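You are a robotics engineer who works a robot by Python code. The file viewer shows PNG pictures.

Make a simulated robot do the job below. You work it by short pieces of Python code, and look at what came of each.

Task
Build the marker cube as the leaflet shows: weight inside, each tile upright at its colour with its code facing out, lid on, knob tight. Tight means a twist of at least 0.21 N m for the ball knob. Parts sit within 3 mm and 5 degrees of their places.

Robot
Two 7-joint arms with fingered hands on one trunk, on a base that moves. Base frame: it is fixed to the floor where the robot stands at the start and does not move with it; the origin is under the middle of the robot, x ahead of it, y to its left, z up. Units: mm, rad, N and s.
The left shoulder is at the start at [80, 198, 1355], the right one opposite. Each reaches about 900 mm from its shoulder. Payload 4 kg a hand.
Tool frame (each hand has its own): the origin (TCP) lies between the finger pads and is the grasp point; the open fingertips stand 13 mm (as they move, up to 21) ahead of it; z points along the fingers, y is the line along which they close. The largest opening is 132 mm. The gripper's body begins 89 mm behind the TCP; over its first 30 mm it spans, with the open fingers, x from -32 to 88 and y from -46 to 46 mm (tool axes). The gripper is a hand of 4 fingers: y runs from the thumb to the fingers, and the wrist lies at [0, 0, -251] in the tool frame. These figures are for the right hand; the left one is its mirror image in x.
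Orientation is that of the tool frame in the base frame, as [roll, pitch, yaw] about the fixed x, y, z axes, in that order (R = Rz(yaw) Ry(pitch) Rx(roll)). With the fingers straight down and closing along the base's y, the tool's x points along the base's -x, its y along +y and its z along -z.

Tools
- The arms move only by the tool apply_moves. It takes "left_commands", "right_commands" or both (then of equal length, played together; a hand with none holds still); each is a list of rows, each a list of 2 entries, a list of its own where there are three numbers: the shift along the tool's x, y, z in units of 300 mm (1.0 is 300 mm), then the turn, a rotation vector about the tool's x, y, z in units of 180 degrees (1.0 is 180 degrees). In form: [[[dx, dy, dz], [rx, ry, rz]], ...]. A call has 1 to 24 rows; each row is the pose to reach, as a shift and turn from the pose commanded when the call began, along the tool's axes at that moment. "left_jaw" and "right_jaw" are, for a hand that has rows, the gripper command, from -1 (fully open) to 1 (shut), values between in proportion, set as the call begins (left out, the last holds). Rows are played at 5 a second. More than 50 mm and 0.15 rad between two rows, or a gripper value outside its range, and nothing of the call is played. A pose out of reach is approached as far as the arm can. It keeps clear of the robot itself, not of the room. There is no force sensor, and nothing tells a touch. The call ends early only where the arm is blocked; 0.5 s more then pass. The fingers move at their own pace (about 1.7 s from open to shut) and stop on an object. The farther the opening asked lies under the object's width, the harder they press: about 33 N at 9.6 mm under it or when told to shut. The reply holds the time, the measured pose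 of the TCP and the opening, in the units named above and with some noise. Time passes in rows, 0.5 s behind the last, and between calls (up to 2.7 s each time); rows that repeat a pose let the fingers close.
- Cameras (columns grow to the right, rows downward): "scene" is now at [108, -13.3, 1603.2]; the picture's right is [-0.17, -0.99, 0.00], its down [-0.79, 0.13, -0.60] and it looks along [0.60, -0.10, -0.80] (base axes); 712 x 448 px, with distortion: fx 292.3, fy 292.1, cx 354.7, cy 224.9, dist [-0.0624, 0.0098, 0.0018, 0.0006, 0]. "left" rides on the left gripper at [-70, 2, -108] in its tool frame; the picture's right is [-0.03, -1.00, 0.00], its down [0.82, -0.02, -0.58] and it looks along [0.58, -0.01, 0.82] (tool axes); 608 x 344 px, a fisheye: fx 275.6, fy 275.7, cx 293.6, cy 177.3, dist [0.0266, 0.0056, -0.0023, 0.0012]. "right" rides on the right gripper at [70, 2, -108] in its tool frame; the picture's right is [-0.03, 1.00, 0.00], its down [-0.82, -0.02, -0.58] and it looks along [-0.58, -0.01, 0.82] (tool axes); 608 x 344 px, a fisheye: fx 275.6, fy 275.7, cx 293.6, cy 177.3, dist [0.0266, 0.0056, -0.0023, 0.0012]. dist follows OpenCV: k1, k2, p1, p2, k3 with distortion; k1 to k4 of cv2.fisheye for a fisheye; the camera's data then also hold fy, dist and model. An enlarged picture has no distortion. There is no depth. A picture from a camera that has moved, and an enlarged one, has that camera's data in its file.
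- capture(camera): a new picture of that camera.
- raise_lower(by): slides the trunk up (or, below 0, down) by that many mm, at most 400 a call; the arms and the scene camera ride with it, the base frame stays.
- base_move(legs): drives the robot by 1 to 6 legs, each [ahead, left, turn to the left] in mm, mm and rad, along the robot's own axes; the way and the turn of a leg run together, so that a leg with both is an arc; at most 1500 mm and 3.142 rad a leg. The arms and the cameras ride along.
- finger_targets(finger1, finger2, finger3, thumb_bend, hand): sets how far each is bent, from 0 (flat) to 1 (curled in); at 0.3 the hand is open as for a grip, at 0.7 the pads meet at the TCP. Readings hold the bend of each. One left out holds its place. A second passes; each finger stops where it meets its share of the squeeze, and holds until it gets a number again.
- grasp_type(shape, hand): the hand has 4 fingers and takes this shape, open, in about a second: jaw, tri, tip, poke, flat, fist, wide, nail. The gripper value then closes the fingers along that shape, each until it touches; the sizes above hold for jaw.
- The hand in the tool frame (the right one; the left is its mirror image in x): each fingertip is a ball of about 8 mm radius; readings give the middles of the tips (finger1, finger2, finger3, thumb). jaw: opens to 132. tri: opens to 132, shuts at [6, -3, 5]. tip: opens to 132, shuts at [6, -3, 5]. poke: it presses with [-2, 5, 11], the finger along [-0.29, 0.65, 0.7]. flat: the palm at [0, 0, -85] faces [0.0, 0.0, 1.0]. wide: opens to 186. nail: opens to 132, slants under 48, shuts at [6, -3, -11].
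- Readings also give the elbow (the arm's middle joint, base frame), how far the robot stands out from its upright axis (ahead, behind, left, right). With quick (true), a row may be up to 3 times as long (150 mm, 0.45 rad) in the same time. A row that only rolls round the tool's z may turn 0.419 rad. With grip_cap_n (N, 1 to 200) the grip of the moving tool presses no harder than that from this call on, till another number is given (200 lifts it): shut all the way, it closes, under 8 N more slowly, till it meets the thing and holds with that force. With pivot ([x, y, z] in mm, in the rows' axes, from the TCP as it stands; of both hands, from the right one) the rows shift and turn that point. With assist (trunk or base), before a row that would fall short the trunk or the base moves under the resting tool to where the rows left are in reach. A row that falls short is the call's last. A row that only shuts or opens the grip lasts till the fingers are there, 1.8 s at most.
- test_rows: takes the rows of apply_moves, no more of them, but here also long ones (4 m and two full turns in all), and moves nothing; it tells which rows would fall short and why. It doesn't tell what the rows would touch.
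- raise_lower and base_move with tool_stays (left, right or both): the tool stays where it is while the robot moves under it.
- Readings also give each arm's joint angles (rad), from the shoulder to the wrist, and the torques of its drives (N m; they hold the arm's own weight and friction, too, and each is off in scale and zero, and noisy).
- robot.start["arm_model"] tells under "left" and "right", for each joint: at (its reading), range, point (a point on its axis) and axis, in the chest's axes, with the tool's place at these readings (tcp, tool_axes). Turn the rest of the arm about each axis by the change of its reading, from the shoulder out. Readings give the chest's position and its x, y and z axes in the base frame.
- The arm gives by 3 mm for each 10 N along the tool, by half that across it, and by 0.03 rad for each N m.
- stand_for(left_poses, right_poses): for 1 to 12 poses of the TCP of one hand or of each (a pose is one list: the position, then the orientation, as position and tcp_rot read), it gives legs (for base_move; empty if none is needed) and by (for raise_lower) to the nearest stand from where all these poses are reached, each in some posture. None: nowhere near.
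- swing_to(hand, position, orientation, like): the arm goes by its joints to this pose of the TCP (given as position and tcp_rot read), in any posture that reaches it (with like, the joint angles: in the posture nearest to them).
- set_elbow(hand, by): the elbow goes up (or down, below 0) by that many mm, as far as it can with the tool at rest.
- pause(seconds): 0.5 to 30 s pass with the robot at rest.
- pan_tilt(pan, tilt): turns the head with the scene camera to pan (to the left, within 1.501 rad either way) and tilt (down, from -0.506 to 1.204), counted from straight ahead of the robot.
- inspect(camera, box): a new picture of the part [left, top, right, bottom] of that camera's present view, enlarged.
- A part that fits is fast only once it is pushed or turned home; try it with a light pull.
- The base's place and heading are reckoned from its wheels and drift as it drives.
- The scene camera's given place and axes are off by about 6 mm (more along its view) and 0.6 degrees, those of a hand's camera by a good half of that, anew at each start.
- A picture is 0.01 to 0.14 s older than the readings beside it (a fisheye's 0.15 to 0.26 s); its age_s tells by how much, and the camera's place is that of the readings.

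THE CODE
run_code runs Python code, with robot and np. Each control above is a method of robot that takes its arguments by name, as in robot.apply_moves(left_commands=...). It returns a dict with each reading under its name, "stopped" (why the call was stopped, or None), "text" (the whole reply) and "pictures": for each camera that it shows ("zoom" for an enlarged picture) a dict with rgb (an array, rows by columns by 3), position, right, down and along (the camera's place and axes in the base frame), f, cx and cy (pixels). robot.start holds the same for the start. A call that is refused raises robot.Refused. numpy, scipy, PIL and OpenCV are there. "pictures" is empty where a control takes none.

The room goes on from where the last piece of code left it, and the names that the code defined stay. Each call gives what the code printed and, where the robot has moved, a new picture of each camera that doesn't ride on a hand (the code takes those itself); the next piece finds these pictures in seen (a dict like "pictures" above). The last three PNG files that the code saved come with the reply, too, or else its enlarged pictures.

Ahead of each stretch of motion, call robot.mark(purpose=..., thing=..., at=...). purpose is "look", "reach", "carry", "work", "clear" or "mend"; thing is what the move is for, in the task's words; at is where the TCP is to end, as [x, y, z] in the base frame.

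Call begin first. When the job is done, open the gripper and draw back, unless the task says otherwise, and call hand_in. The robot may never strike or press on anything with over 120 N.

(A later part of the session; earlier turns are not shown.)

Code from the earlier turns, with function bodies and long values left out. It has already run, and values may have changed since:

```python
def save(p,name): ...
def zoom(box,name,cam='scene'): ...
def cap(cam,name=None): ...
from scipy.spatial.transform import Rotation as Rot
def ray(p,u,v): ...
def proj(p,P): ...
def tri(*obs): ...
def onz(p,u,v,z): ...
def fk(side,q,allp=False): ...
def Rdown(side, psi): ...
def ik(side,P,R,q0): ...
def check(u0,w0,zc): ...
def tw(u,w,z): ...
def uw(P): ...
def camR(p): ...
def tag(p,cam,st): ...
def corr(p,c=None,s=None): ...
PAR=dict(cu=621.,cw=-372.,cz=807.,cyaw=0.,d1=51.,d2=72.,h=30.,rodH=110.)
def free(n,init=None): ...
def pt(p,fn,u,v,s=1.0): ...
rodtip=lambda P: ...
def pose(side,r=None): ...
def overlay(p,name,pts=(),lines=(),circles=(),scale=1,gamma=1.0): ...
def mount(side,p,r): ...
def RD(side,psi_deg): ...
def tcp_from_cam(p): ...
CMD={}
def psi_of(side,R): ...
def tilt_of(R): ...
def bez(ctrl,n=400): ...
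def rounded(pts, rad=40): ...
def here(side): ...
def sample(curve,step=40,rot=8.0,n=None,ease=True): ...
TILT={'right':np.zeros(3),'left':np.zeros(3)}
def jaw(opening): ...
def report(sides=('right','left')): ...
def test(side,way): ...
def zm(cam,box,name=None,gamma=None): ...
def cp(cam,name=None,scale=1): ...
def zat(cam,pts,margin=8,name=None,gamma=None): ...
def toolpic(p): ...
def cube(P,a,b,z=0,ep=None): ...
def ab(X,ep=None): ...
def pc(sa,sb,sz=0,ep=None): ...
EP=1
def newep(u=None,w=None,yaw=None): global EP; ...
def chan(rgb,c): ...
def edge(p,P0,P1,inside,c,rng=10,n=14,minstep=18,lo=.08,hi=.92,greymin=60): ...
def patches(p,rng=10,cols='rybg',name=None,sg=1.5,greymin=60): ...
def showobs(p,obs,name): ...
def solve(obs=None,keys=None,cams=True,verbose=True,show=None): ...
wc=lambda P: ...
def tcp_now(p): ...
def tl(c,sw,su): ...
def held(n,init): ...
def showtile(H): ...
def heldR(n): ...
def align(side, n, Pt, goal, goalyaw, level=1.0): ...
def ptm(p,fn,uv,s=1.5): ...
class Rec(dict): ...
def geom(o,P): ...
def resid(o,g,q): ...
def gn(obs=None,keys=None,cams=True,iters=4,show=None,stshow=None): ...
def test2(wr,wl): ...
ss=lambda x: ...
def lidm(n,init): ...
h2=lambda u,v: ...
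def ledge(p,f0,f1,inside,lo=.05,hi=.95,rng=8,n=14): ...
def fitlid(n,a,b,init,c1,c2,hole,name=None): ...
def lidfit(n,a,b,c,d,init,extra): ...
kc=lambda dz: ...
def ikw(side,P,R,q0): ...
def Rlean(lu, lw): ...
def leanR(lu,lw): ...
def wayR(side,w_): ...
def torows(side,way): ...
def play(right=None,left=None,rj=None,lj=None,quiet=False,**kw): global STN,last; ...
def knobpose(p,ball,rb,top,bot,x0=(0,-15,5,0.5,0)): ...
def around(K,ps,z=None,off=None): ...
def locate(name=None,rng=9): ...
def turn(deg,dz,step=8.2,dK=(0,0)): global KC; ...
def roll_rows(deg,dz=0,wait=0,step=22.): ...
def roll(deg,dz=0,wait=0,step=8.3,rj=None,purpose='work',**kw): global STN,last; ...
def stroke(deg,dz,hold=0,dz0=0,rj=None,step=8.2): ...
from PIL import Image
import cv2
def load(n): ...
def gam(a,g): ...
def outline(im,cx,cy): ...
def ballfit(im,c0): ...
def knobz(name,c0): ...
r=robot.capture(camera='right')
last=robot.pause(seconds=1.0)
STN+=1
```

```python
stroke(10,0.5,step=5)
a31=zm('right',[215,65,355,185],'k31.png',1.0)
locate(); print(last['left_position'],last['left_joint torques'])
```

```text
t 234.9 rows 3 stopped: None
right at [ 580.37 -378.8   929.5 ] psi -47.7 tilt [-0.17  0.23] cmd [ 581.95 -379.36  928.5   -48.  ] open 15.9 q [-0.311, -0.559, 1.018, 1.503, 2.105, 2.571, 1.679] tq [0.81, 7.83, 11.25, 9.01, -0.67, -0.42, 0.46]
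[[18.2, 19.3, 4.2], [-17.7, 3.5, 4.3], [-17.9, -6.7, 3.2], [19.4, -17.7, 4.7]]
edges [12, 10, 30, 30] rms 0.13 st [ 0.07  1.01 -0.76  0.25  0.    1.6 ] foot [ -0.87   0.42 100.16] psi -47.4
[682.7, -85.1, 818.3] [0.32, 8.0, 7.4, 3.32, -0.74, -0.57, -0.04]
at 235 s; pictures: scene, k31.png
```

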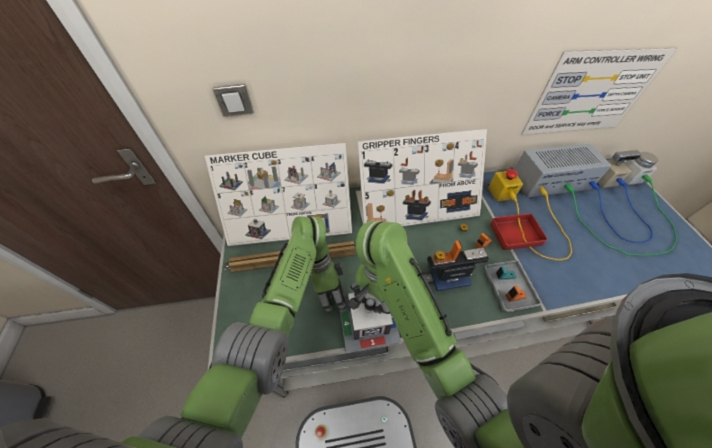

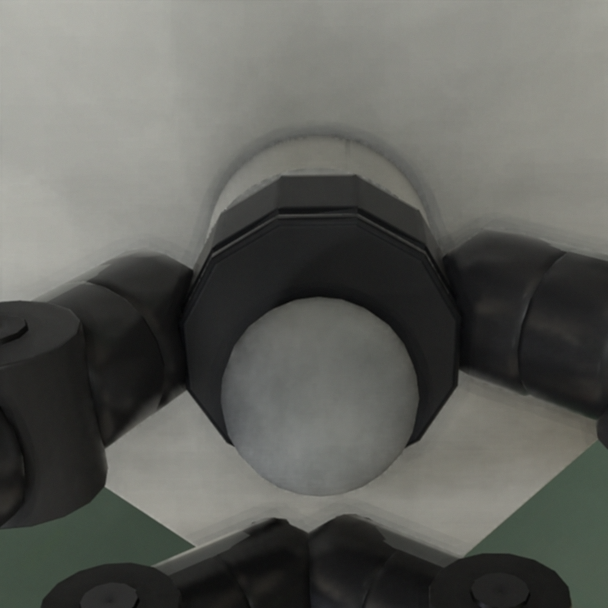

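```python
M=robot.start['arm_model']['right']
def jac(q):
    R=np.eye(3); t=np.zeros(3); axs=[];pts=[]
    for i in range(7):
        a_=R@np.array(M['axis'][i]); p=R@np.array(M['point'][i])+t; axs.append(a_); pts.append(p)
        Ri=Rot.from_rotvec(a_*(q[i]-M['at'][i])).as_matrix(); R=Ri@R; t=Ri@(t-p)+p
    tcp=R@np.array(M['tcp'])+t; Rt=R@np.array(M['tool_axes']).T
    K=tcp+Rt@np.array([16.,1.,5.])
    J=np.array([np.r_[Rt.T@np.cross(a_,K-p)/1000,Rt.T@a_] for a_,p in zip(axs,pts)])
    return J
free_=np.array([0.0,5.3,9.6,8.2,-0.08,-0.02,0.11]); sg=np.array([.3,.7,.6,.4,.07,.07,.03])
for nm,q_,tq in (('k29',[-0.328,-0.586,1.108,1.408,2.15,2.512,1.309],[1.01,7.61,11.76,9.31,-0.6,-0.81,0.2]),
              ('k30',[-0.318,-0.571,1.058,1.463,2.122,2.548,1.529],[0.43,7.98,12.53,9.97,-0.34,-0.28,0.37]),
              ('k31',last['right_joint angles'],last['right_joint torques']),
              ('k25',[-0.339,-0.44,0.691,1.813,1.827,2.876,2.834],[0.51,4.35,8.55,8.48,0.01,0.34,0.24]),
              ('k19',[-0.408,-0.815,1.326,1.356,2.255,2.372,-1.648],[1.12,4.24,11.16,8.85,-0.72,-0.28,0.19]),
              ('k24',[-0.311,-0.374,0.689,1.747,1.829,2.875,1.595],[0.08,5.79,9.34,8.51,0.09,0.23,0.01])):
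    J=jac(q_); pr=np.diag(1/np.array([20,20,20,.15,.15,5]))
    A=np.vstack([J/sg[:,None],pr]); b=np.r_[(np.array(tq)-free_)/sg,np.zeros(6)]
    s=np.linalg.lstsq(A,b,rcond=None)[0]; sd=np.sqrt(np.diag(np.linalg.inv(A.T@A)))
    print(nm,'F',np.round(s[:3],1),'Mxy',np.round(s[3:5],2),'twist %.3f +- %.3f'%(s[5],sd[5]))
```

```text
k29 F [-4.4  0.8 -2. ] Mxy [-0.03  0.04] twist 0.074 +- 0.030
k30 F [-2.1  1.6 -5. ] Mxy [ 0.02 -0.02] twist 0.232 +- 0.030
k31 F [-2.6  1.4 -2.4] Mxy [ 0.05 -0.02] twist 0.327 +- 0.030
k25 F [-3.  -2.  -1.7] Mxy [0.08 0.07] twist 0.158 +- 0.030
k19 F [ 1.  3. -3.] Mxy [ 0.07 -0.03] twist 0.033 +- 0.034
k24 F [ 0.7 -2.2 -2.5] Mxy [0.01 0.07] twist -0.058 +- 0.033
at 235 s; pictures: none, as the robot has not moved
```

```python
def twist():
    J=jac(last['right_joint angles']); pr=np.diag(1/np.array([20,20,20,.15,.15,5]))
    A=np.vstack([J/sg[:,None],pr]); b=np.r_[(np.array(last['right_joint torques'])-free_)/sg,np.zeros(6)]
    s=np.linalg.lstsq(A,b,rcond=None)[0]; print('F',np.round(s[:3],1),'twist %.3f'%s[5]); return s[5]
stroke(6,0.2,step=5); twist()
a32=zm('right',[215,65,355,185],'k32.png',1.0)
locate(); print(last['left_position'],last['left_joint torques'])
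```

```text
t 236.2 rows 3 stopped: None
right at [ 578.34 -379.64  929.6 ] psi -53.4 tilt [-0.03 -0.02] cmd [ 580.45 -380.5   928.3   -54.  ] open 15.9 q [-0.312, -0.553, 1.0, 1.522, 2.087, 2.588, 1.766] tq [1.16, 7.05, 11.04, 8.49, -0.46, -0.19, 0.42]
[[18.2, 19.3, 4.2], [-17.7, 3.5, 4.3], [-17.9, -6.7, 3.2], [18.6, -18.0, 4.5]]
F [-2.   0.7 -1.9] twist 0.300
edges [14, 8, 30, 30] rms 0.14 st [ 1.01 -1.14 -0.77 -0.28 -0.14 -5.04] foot [ -0.2    0.74 100.22] psi -53.6
[682.8, -85.1, 818.3] [0.39, 7.69, 7.83, 3.41, -0.73, -0.58, -0.07]
at 236 s; pictures: scene, k32.png
```

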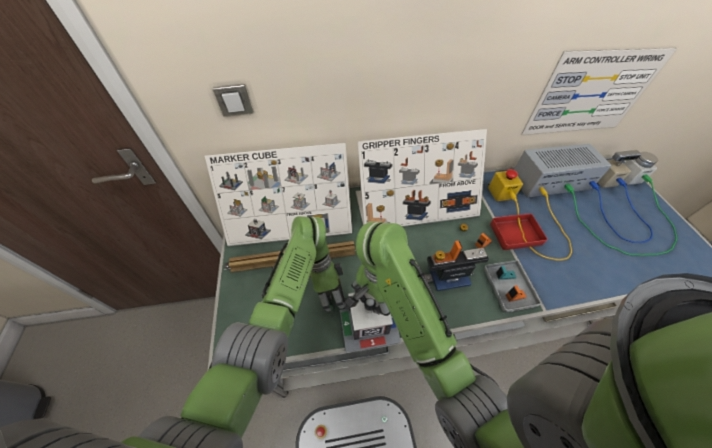

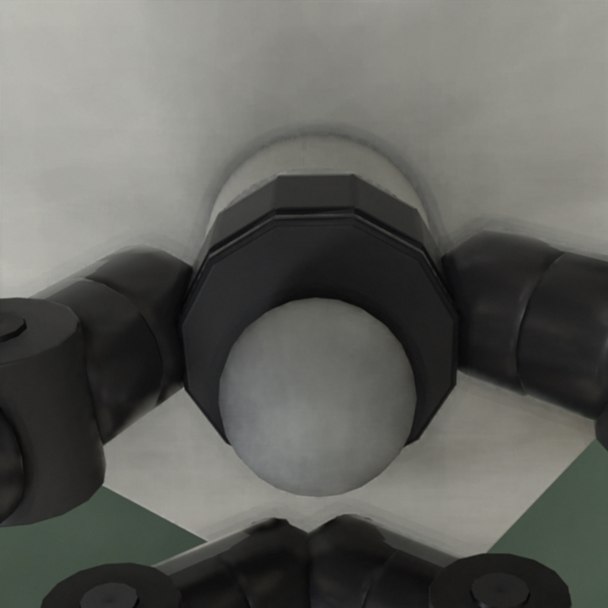

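```python
stroke(8,0.0,step=5); T=[twist()]
for i in range(2):
    last=robot.pause(seconds=0.5); STN+=1; print(last['right_joint torques']); T.append(twist())
print('mean twist',np.mean(T))
a33=zm('right',[215,65,355,185],'k33.png',1.0)
locate(); print(last['left_position'],last['left_joint torques'])
```

```text
t 237.3 rows 3 stopped: None
right at [ 576.18 -380.54  929.1 ] psi -61.7 tilt [0.21 0.05] cmd [ 578.28 -381.76  928.3   -62.  ] open 15.9 q [-0.312, -0.543, 0.965, 1.559, 2.07, 2.608, 1.892] tq [0.98, 7.72, 10.99, 8.61, -0.62, -0.46, 0.5]
[[18.2, 19.3, 4.2], [-17.7, 3.5, 4.3], [-17.9, -6.7, 3.2], [16.7, -17.8, 4.4]]
F [-2.3  3.1 -0.7] twist 0.342
[1.45, 6.52, 11.41, 8.87, -0.67, -0.29, 0.44]
F [-2.6  0.1 -3.1] twist 0.329
[1.19, 7.17, 11.03, 8.72, -0.61, -0.35, 0.48]
F [-2.3  1.7 -1.6] twist 0.343
mean twist 0.33805557847687107
edges [16, 6, 27, 30] rms 0.12 st [ 0.73  0.13 -1.19  0.07 -0.02 -2.01] foot [ -0.31   0.76 100.21] psi -61.5
[682.8, -85.1, 818.3] [0.47, 8.1, 7.59, 3.54, -0.73, -0.65, 0.0]
at 238 s; pictures: scene, k33.png
```

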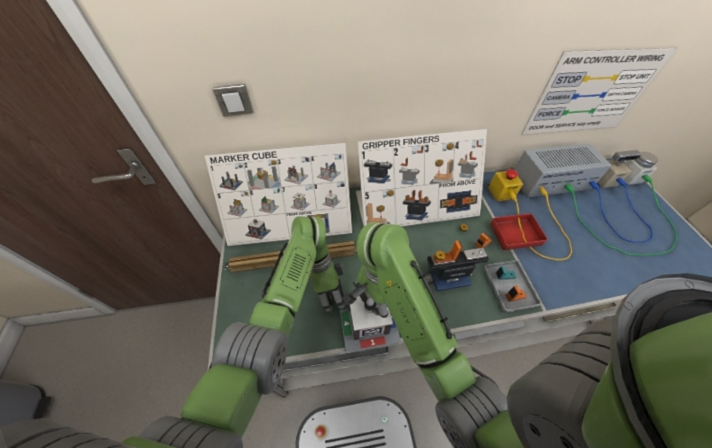

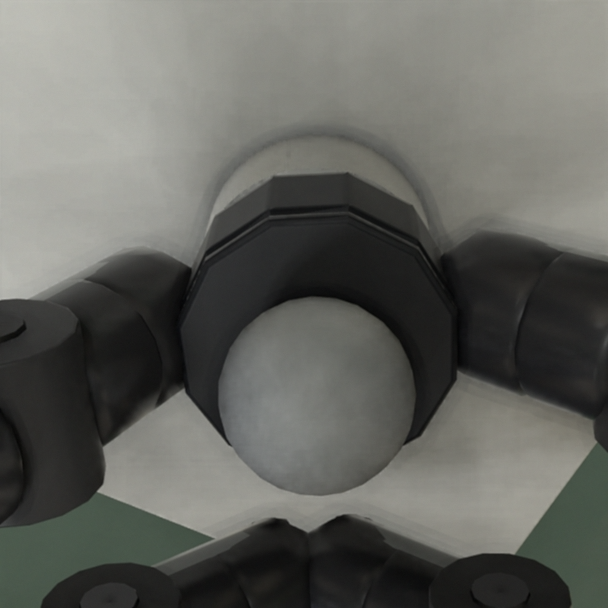

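```python
hr=here('right'); hl=np.r_[here('left'),22,10]; print(hr,hl)
def ease(n): 
    v=np.sin(np.pi*(np.arange(n)+.5)/n)**.8; return np.cumsum(v)/v.sum()
def bz(P,t):
    P=[np.array(p,float) for p in P]
    while len(P)>1: P=[(1-t)*a+t*b for a,b in zip(P,P[1:])]
    return P[0]
R1=np.r_[hr[0]+3,hr[1]-8,1020,hr[3]]
wr1=[hr]*3+[bz([hr,hr+[0,0,45,0],hr+[0,0,70,0],R1],t) for t in ease(6)]
L1=np.array([632,-235,890,-90,18,8])
wl1=[hl]*3+[bz([hl,hl+[4,3,25,0,0,0],hl+[8,15,50,0,-2,-1],L1],t) for t in ease(6)]
R2=np.array([640,-545,1070,-50.]); L2=np.array([620,-130,1010,-90,4,2])
wr2=[bz([R1,R1+[8,-30,35,2],R2],t) for t in ease(8)]
wl2=[bz([L1,L1+[-2,45,60,0,-6,-3],L2],t) for t in ease(8)]
test2(wr1+wr2,wl1+wl2)
print(np.round(wr1+wr2)); print(np.round(wl1+wl2))
```

```text
[ 578.28 -381.76  928.3   -62.  ] [ 626.93 -282.41  816.47  -90.     22.     10.  ]
right hand would fall short: row 12, 13, 14, 15, 16, 17 (row 12: joint 3, 6 at its end (1 is at the shoulder); short by 11.0 mm and 0.017 rad; the last pose is in reach with the trunk moved by 50.0 mm; with assist the robot looks for a place from which the rows are in reach)
left fingertips at the last pose, as now bent (base frame): [[619.0, 74.0, 1005.0], [628.0, 39.0, 1006.0], [637.0, 42.0, 1008.0], [628.0, 77.0, 1005.0]]
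right fingertips at the last pose, as now bent (base frame): [[767.0, -306.0, 1067.0], [788.0, -340.0, 1067.0], [783.0, -347.0, 1067.0], [746.0, -338.0, 1067.0]]
[[ 578. -382.  928.  -62.]
 [ 578. -382.  928.  -62.]
 [ 578. -382.  928.  -62.]
 [ 578. -382.  939.  -62.]
 [ 578. -382.  960.  -62.]
 [ 579. -383.  983.  -62.]
 [ 579. -385. 1002.  -62.]
 [ 581. -388. 1015.  -62.]
 [ 581. -390. 1020.  -62.]
 [ 582. -393. 1023.  -62.]
 [ 585. -402. 1031.  -61.]
 [ 591. -419. 1040.  -60.]
 [ 600. -444. 1050.  -58.]
 [ 612. -475. 1058.  -56.]
 [ 625. -507. 1065.  -53.]
 [ 635. -533. 1068.  -51.]
 [ 640. -545. 1070.  -50.]]
[[ 627. -282.  816.  -90.   22.   10.]
 [ 627. -282.  816.  -90.   22.   10.]
 [ 627. -282.  816.  -90.   22.   10.]
 [ 628. -281.  823.  -90.   22.   10.]
 [ 630. -278.  836.  -90.   22.   10.]
 [ 632. -270.  854.  -90.   21.    9.]
 [ 633. -257.  871.  -90.   20.    9.]
 [ 633. -243.  884.  -90.   18.    8.]
 [ 632. -235.  890.  -90.   18.    8.]
 [ 632. -231.  896.  -90.   17.    8.]
 [ 631. -220.  910.  -90.   16.    7.]
 [ 630. -205.  928.  -90.   14.    6.]
 [ 628. -186.  950.  -90.   12.    5.]
 [ 626. -167.  972.  -90.    9.    4.]
 [ 623. -149.  990.  -90.    7.    3.]
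 [ 621. -136. 1004.  -90.    5.    2.]
 [ 620. -130. 1010.  -90.    4.    2.]]
at 238 s; pictures: scene
```

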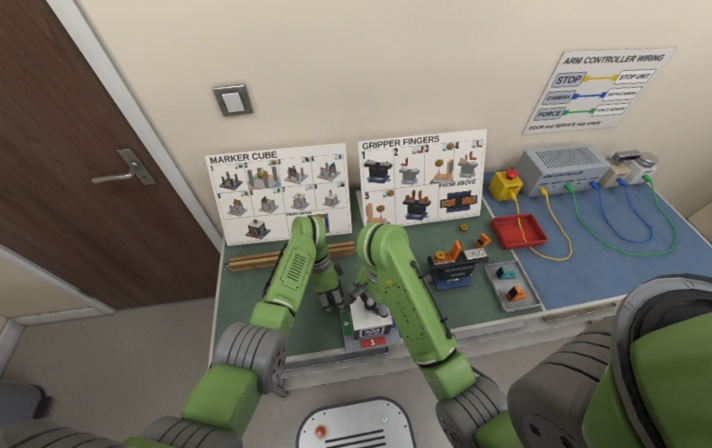

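```python
print(TILT['right'])
hr6=np.r_[hr,0,0]
R1=np.array([hr[0]+2,hr[1]-8,1008,hr[3],-2,-1]); R2=np.array([615,-520,1050,-55.,-18,-6])
wr1=[hr6]*3+[bz([hr6,hr6+[0,0,45,0,0,0],hr6+[0,0,65,0,0,0],R1],t) for t in ease(6)]
wr2=[bz([R1,R1+[8,-35,30,2,-7,-2],R2],t) for t in ease(8)]
test2(wr1+wr2,wl1+wl2)
```

```text
[0. 0. 0.]
right hand would fall short: row 15 (row 15: the arm would meet the robot's body; short by 5.0 mm and 0.017 rad; another posture of the arm reaches the last pose; with assist the robot looks for a place from which the rows are in reach)
left fingertips at the last pose, as now bent (base frame): [[619.0, 74.0, 1005.0], [628.0, 39.0, 1006.0], [637.0, 42.0, 1008.0], [628.0, 77.0, 1005.0]]
right fingertips at the last pose, as now bent (base frame): [[738.0, -289.0, 1052.0], [756.0, -324.0, 1050.0], [751.0, -331.0, 1047.0], [716.0, -318.0, 1040.0]]
at 238 s; pictures: scene
```

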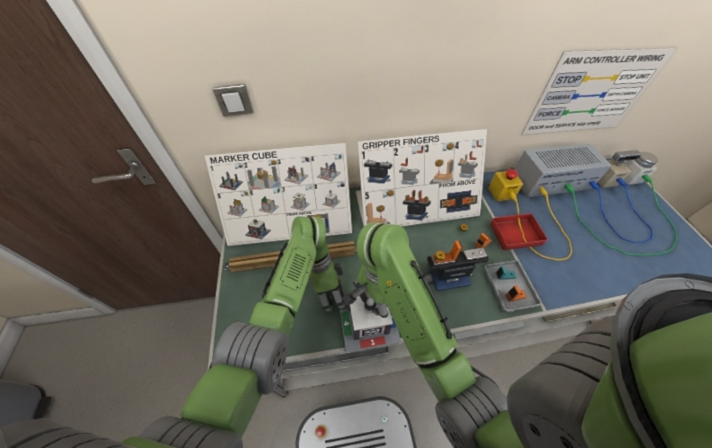

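```python
for R2 in ([655,-520,1045,-55.,-12,-4],[660,-530,1040,-55.,-8,0],[665,-510,1050,-55.,-15,0]):
    R2=np.array(R2,float); wr2=[bz([R1,R1+[25,-35,25,2,-5,-1],R2],t) for t in ease(8)]
    t_=robot.test_rows(right_commands=torows('right',wr1+wr2)[0],left_commands=torows('left',wl1+wl2)[0])['text']
    print(R2,t_.split('\n')[0])
    if 'every row' in t_: break
```

```text
[ 655. -520. 1045.  -55.  -12.   -4.] every row is in reach
at 238 s; pictures: scene
```

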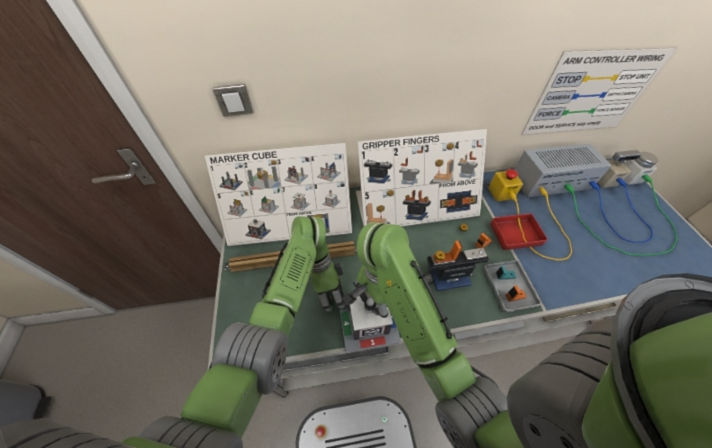

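```python
robot.mark(purpose='clear',thing='marker cube',at=[float(v) for v in tw(*R1[:3])])
play(right=[hr6]+wr1,left=[hl]+wl1,rj=jaw(64))
cp('right','r_end.png',2)
zm('right',[190,60,400,230],'r_end_z.png',1.0)
cp('left','l_end.png',2)
```

```text
t 241.8 rows 10 stopped: None
right at [ 578.4  -389.28 1009.9 ] psi -62.1 tilt [1.82 1.16] cmd [ 580.28 -389.76 1008.    -62.  ] open 63.6 q [-0.278, -0.74, 1.393, 1.443, 1.864, 2.854, 1.651] tq [0.45, 4.92, 10.04, 7.24, -0.03, -0.02, 0.11]
left at [ 630.91 -234.58  890.4 ] psi -88.9 tilt [-17.53  -7.77] cmd [ 632. -235.  890.  -90.] open 0.0 q [-0.274, -0.126, 1.073, 0.705, 2.412, 2.461, -0.641] tq [0.07, 10.76, 12.05, 5.9, 0.05, 0.37, -0.06]
at 242 s; pictures: scene, r_end.png, r_end_z.png, l_end.png
```

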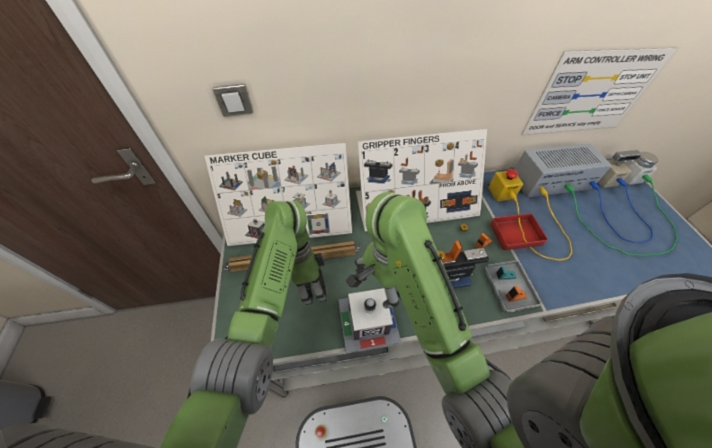

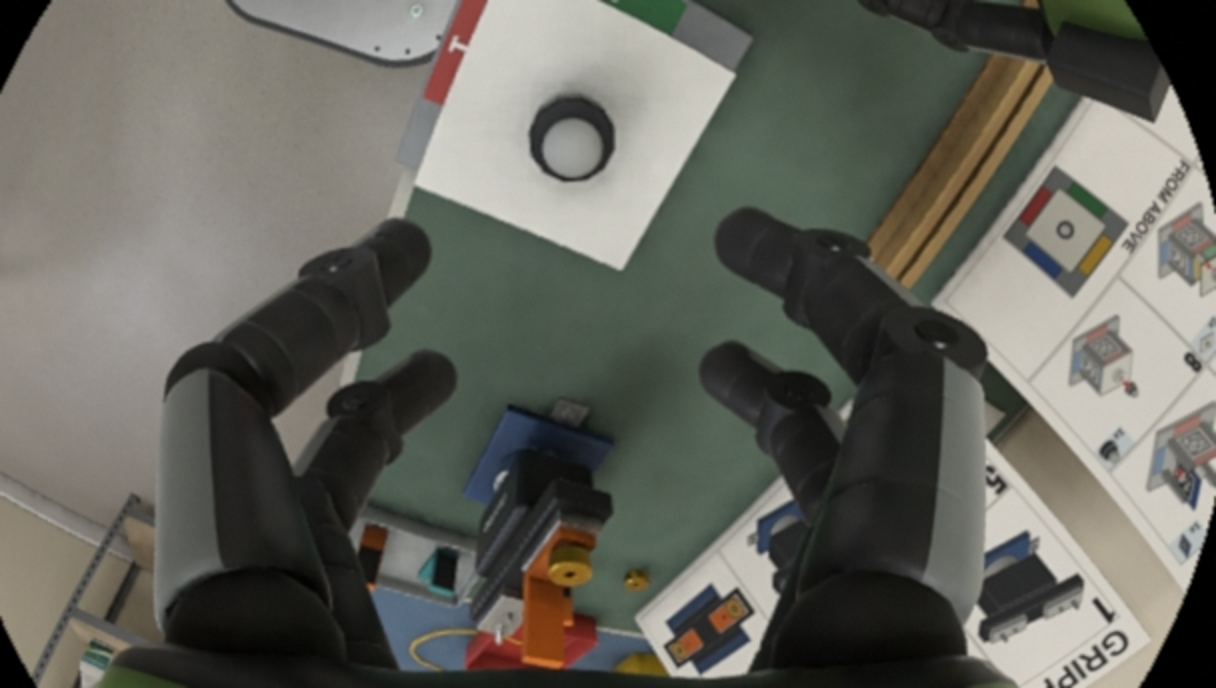

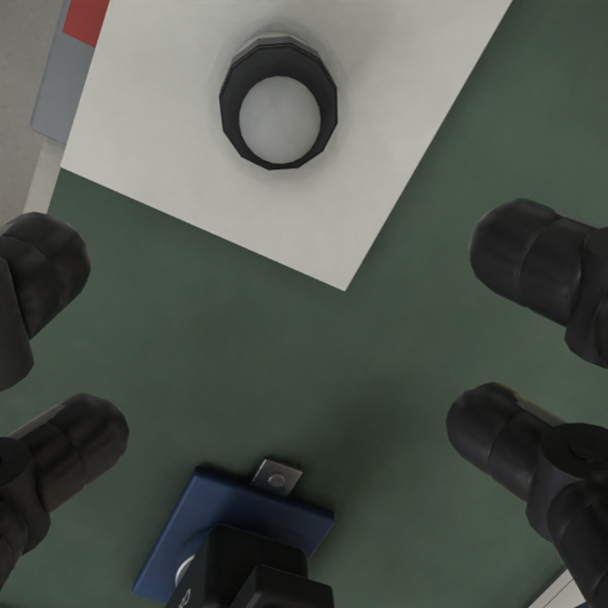

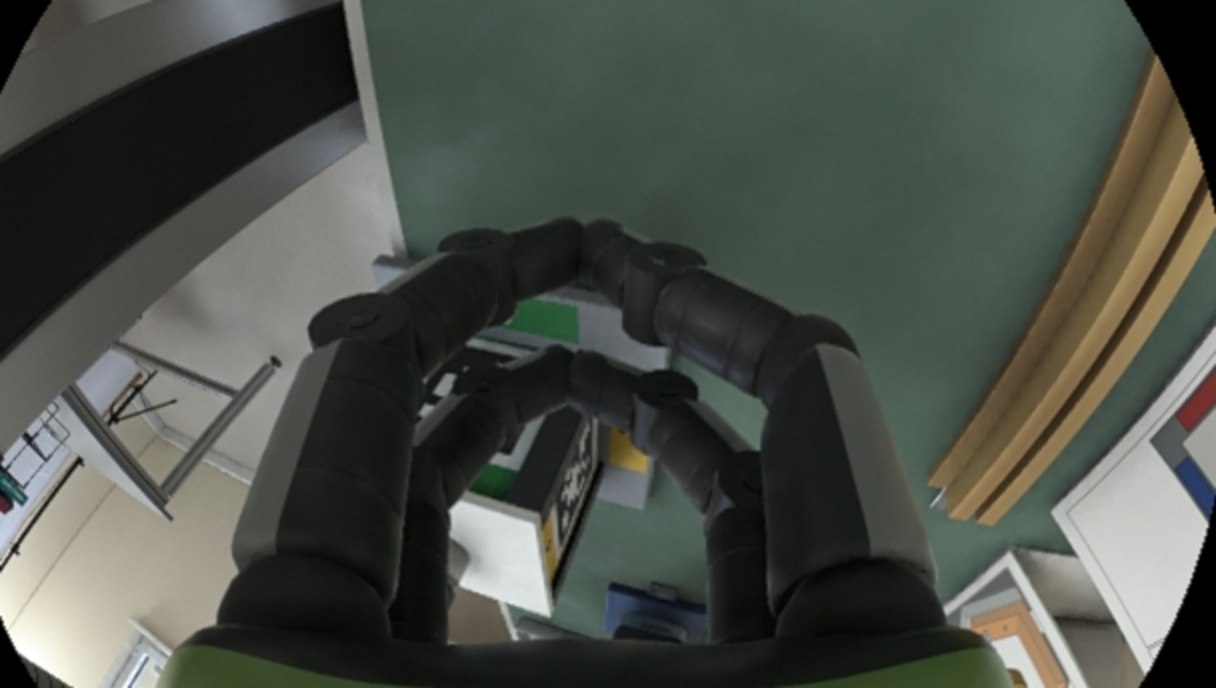

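```python
robot.mark(purpose='clear',thing='marker cube',at=[float(v) for v in tw(*R2[:3])])
play(right=wr2,left=wl2,rj=-1.0,lj=-1.0)
zm('scene',[330,275,415,360],'s_end.png',1.0)
cp('left','l_end.png',2)
cp('right','r_end.png',2)
```

```text
t 243.8 rows 8 stopped: None
right at [ 653.77 -520.44 1045.7 ] psi -55.5 tilt [11.77  4.21] cmd [ 655. -520. 1045.  -55.] open 130.5 q [0.195, -0.548, 1.347, 1.408, 2.115, 2.702, 1.255] tq [-0.19, 6.11, 10.58, 7.76, -0.12, -0.07, 0.13]
left at [ 619.17 -126.87 1011.2 ] psi -89.7 tilt [-3.8  -2.14] cmd [ 620. -130. 1010.  -90.] open 132.0 q [-0.105, -0.66, 1.681, 0.92, 2.066, 2.67, -1.0] tq [-0.14, 6.37, 12.47, 6.09, -0.08, 0.06, -0.08]
at 244 s; pictures: scene, s_end.png, l_end.png, r_end.png
```

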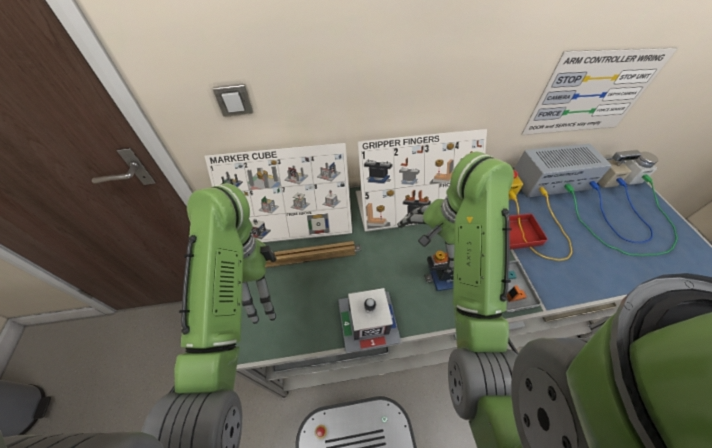

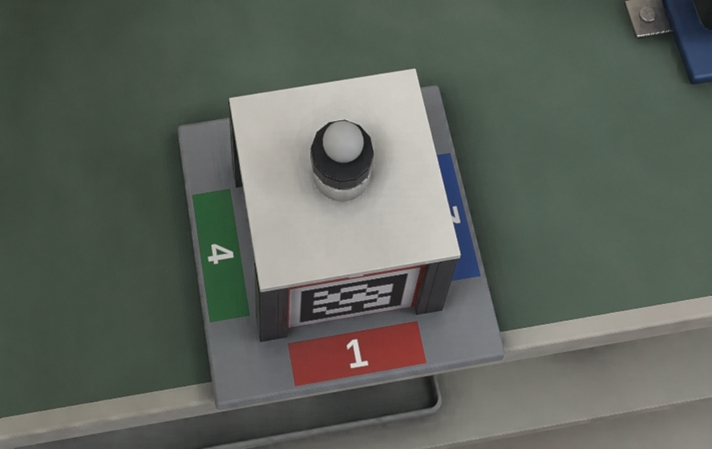

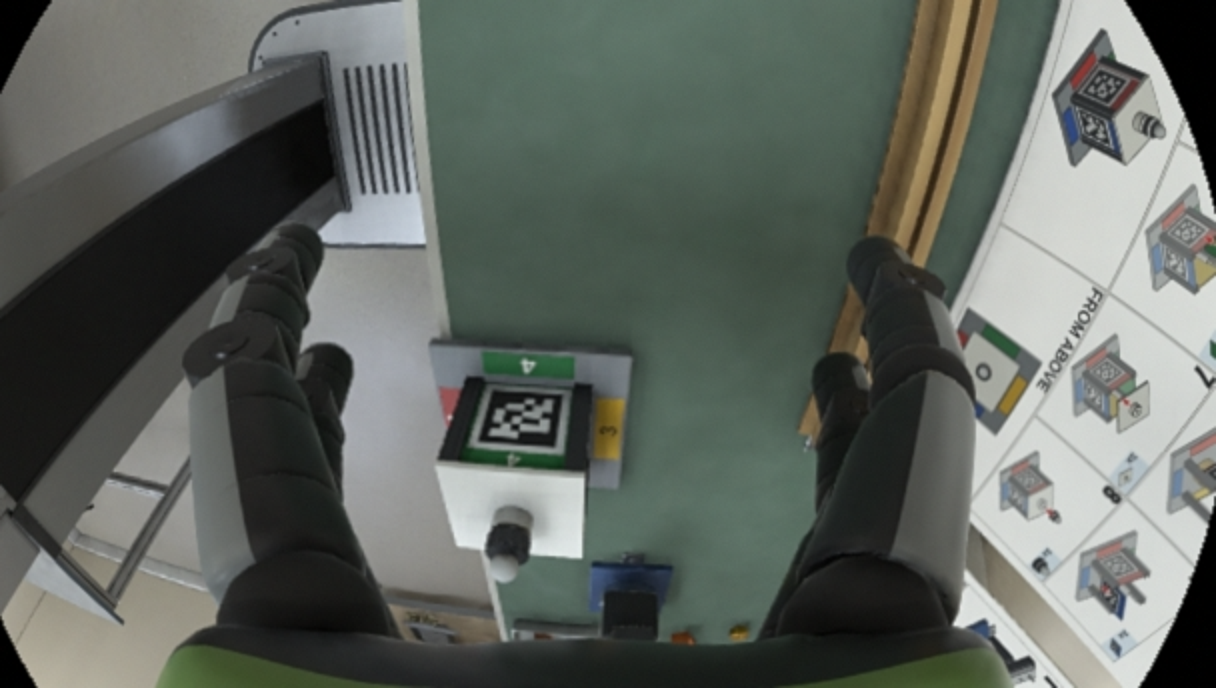

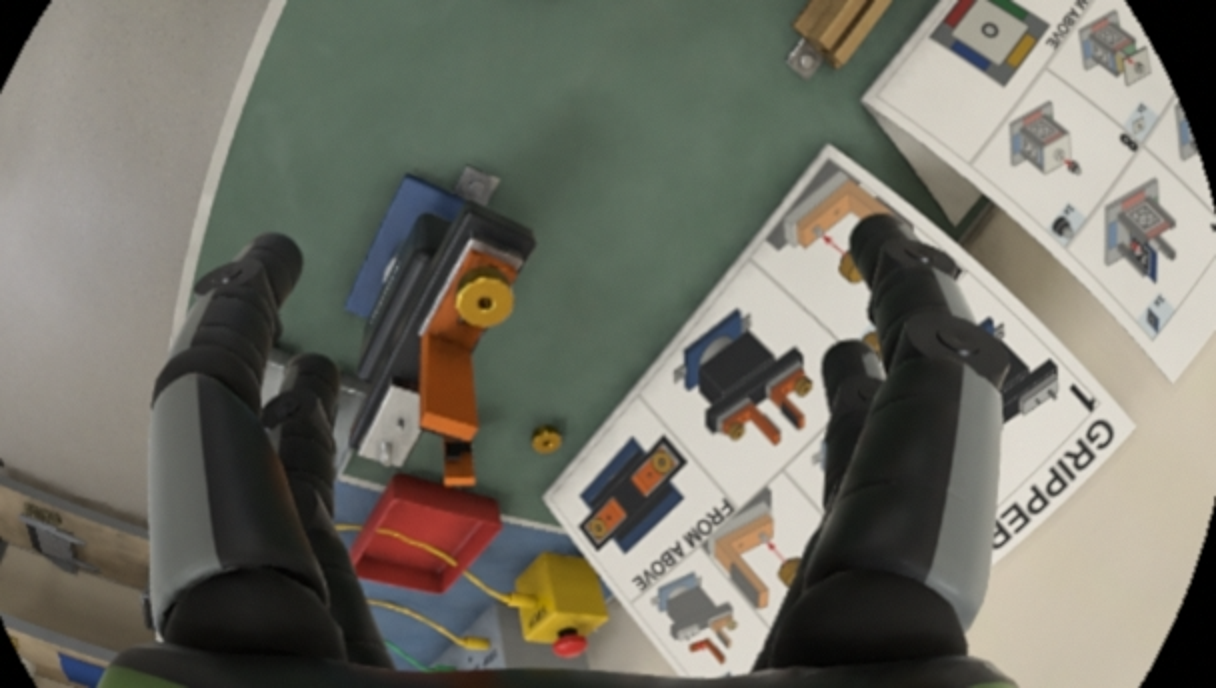

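```python
zm('left',[195,155,335,300],'l_side.png',0.9)
print({k:round(float(v),2) for k,v in PAR.items() if k.startswith(('cu','cw','cyaw','cz'))},EP)
s0=robot.start['pictures']['scene']; print({k:v for k,v in s0.items() if k!='rgb'})
Image.fromarray(cv2.resize(s0['rgb'],None,fx=2,fy=2,interpolation=cv2.INTER_CUBIC)).save('start.png')
print({k:round(float(v),2) for k,v in PAR.items()})
```

```text
{'cz': 812.01, 'cu1': 618.93, 'cw1': -362.55, 'cyaw1': -0.0, 'cu2': 569.14, 'cw2': -365.28, 'cyaw2': 0.0} 2
{'position': array([ 108. ,  -13.3, 1603.2]), 'right': array([-0.17, -0.99,  0.  ]), 'down': array([-0.79,  0.13, -0.6 ]), 'along': array([ 0.6, -0.1, -0.8]), 'f': 292.3, 'cx': 354.7, 'cy': 224.9, 'fy': 292.1, 'dist': array([-0.06,  0.01,  0.  ,  0.  ,  0.  ]), 'model': 'radial', 'age_s': 0.024}
{'cz': 812.01, 'd1': 51.0, 'd2': 71.94, 'h': 33.97, 'rodH': 110.45, 'wh_u': 737.81, 'wh_w': -402.31, 'wh_z': 821.87, 'cu1': 618.93, 'cw1': -362.55, 'cyaw1': -0.0, 'po': 47.84, 'pi': 34.0, 'postH': 84.31, 'wR': 23.96, 'wH': 21.47, 'tipz': 4.93, 'cu2': 569.14, 'cw2': -365.28, 'cyaw2': 0.0, 'wh2_u': 570.31, 'wh2_w': -366.01, 'wh2_z': 957.29, 'TW': 75.98, 'TT': 3.98, 'tz': 890.18, 'ryaw': -0.0, 'y_u': 814.19, 'y_w': -312.35, 'r_u': 814.13, 'r_w': -214.45, 'g_u': 814.33, 'g_w': -116.53, 'b_u': 814.48, 'b_w': -18.51, 'TH': 82.27, 'rlean': 0.29, 'h1_u': 525.48, 'h1_w': -365.7, 'h1_z': 906.34, 'h1_yaw': -0.02, 'h1_lean': -0.65, 'h1_roll': 0.24, 'h2_u': 528.25, 'h2_w': -365.99, 'h2_z': 895.0, 'h2_yaw': 0.01, 'h2_lean': 0.04, 'h2_roll': -0.28, 'blean': 0.17, 'h3_u': 567.82, 'h3_w': -407.3, 'h3_z': 906.17, 'h3_yaw': 1.6, 'h3_lean': -0.97, 'h3_roll': -0.07, 'h4_u': 569.31, 'h4_w': -405.96, 'h4_z': 895.49, 'h4_yaw': 1.58, 'h4_lean': 0.59, 'h4_roll': 0.07, 'h5_u': 606.8, 'h5_w': -366.52, 'h5_z':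 905.89, 'h5_yaw': 0.01, 'h5_lean': 1.64, 'h5_roll': 0.02, 'h6_u': 611.13, 'h6_w': -364.61, 'h6_z': 895.95, 'h6_yaw': 0.0, 'h6_lean': -0.09, 'h6_roll': 0.19, 'h7_u': 568.93, 'h7_w': -321.59, 'h7_z': 905.48, 'h7_yaw': 1.6, 'h7_lean': -2.06, 'h7_roll': -0.35, 'h8_u': 569.26, 'h8_w': -322.84, 'h8_z': 898.34, 'h8_yaw': 1.57, 'h8_lean': -0.1, 'h8_roll': -0.1, 'LS': 47.85, 'bH': 13.83, 'bR': 13.99, 'LT': 3.83, 'ld_u': 605.04, 'ld_w': -190.72, 'ld_z': 810.69, 'ld_yaw': -0.46, 'ld_lean': -0.0, 'ld_roll': 0.0, 'l2_u': 604.72, 'l2_w': -190.31, 'l2_z': 810.47, 'l2_yaw': -0.46, 'l2_lean': 0.04, 'l2_roll': 0.06, 'l3_u': 603.8, 'l3_w': -189.34, 'l3_z': 810.46, 'l3_yaw': -0.47, 'l3_lean': 0.0, 'l3_roll': 0.0, 'l4_u': 604.35, 'l4_w': -190.07, 'l4_z': 820.04, 'l4_yaw': -0.43, 'l4_lean': -0.15, 'l4_roll': -0.81, 'l5_u': 568.78, 'l5_w': -364.61, 'l5_z': 937.52, 'l5_yaw': -0.0, 'l5_lean': 0.22, 'l5_roll': -0.46, 'k_u': 617.24, 'k_w': -504.93, 'k_z': 805.18, 'kR': 15.02, 'kH': 11.19, 'kB': 22.09, 'l6_u': 569.17, 'l6_w': -365.58, 'l6_z': 900.41, 'l6_yaw': -0.0, 'l6_lean': 0.01, 'l6_roll': 0.01}
at 244 s; pictures: l_side.png, start.png
```

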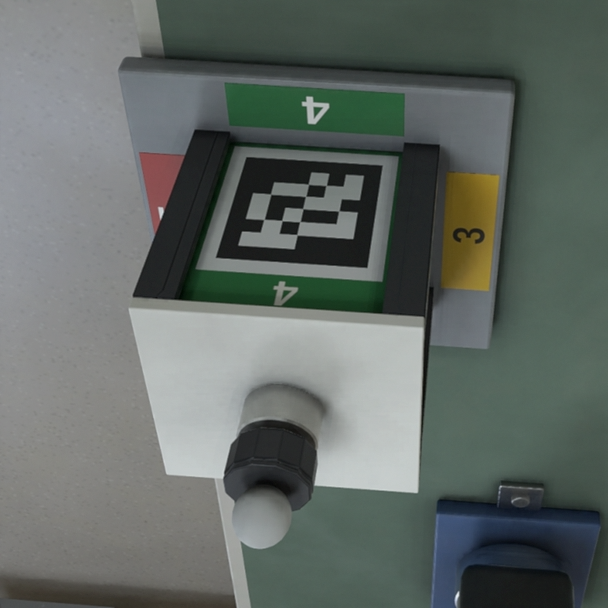

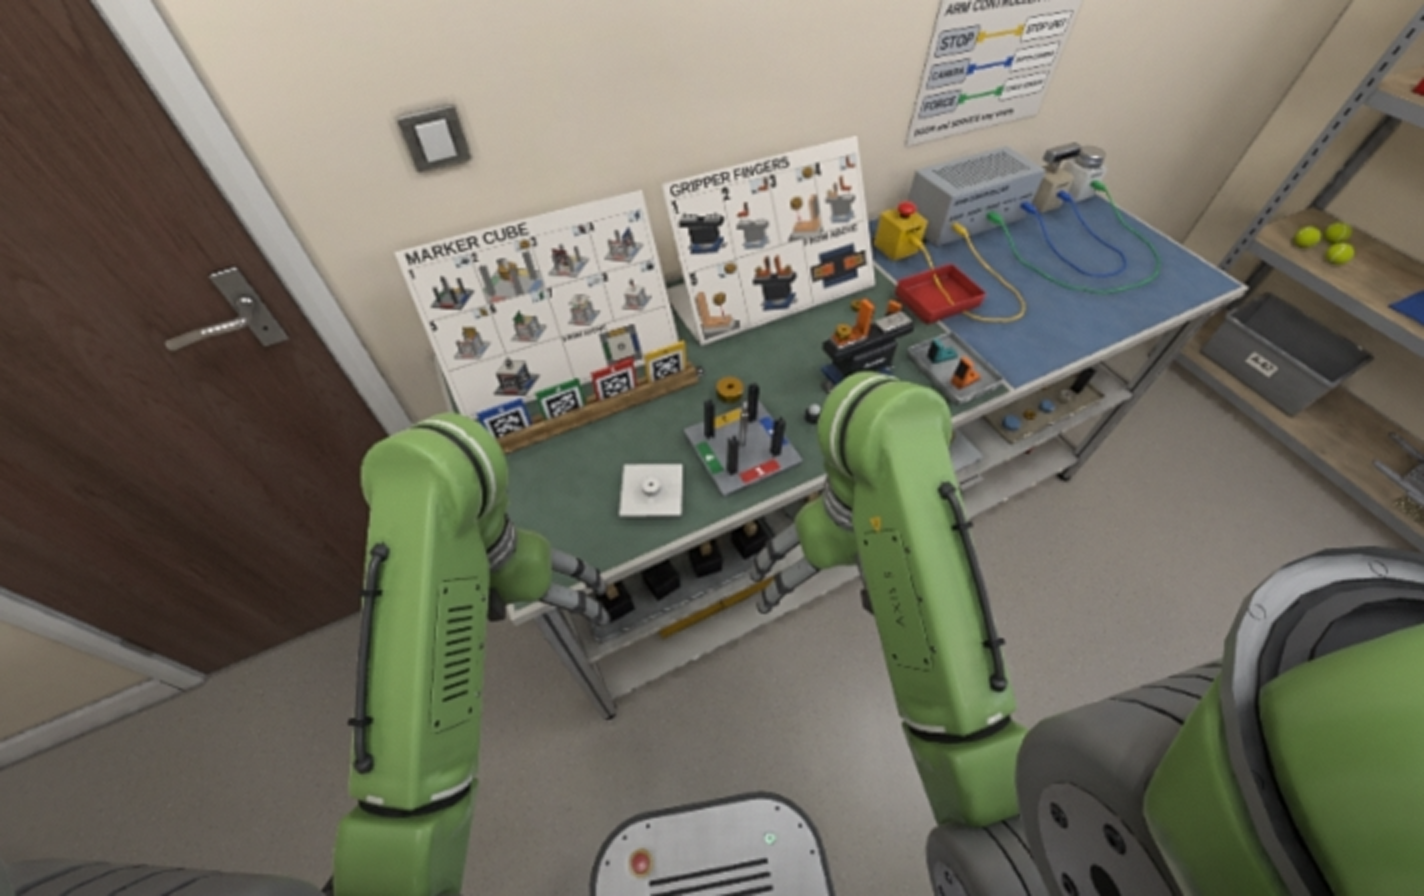

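Request:
hand_in()

```text
Handed in.
```

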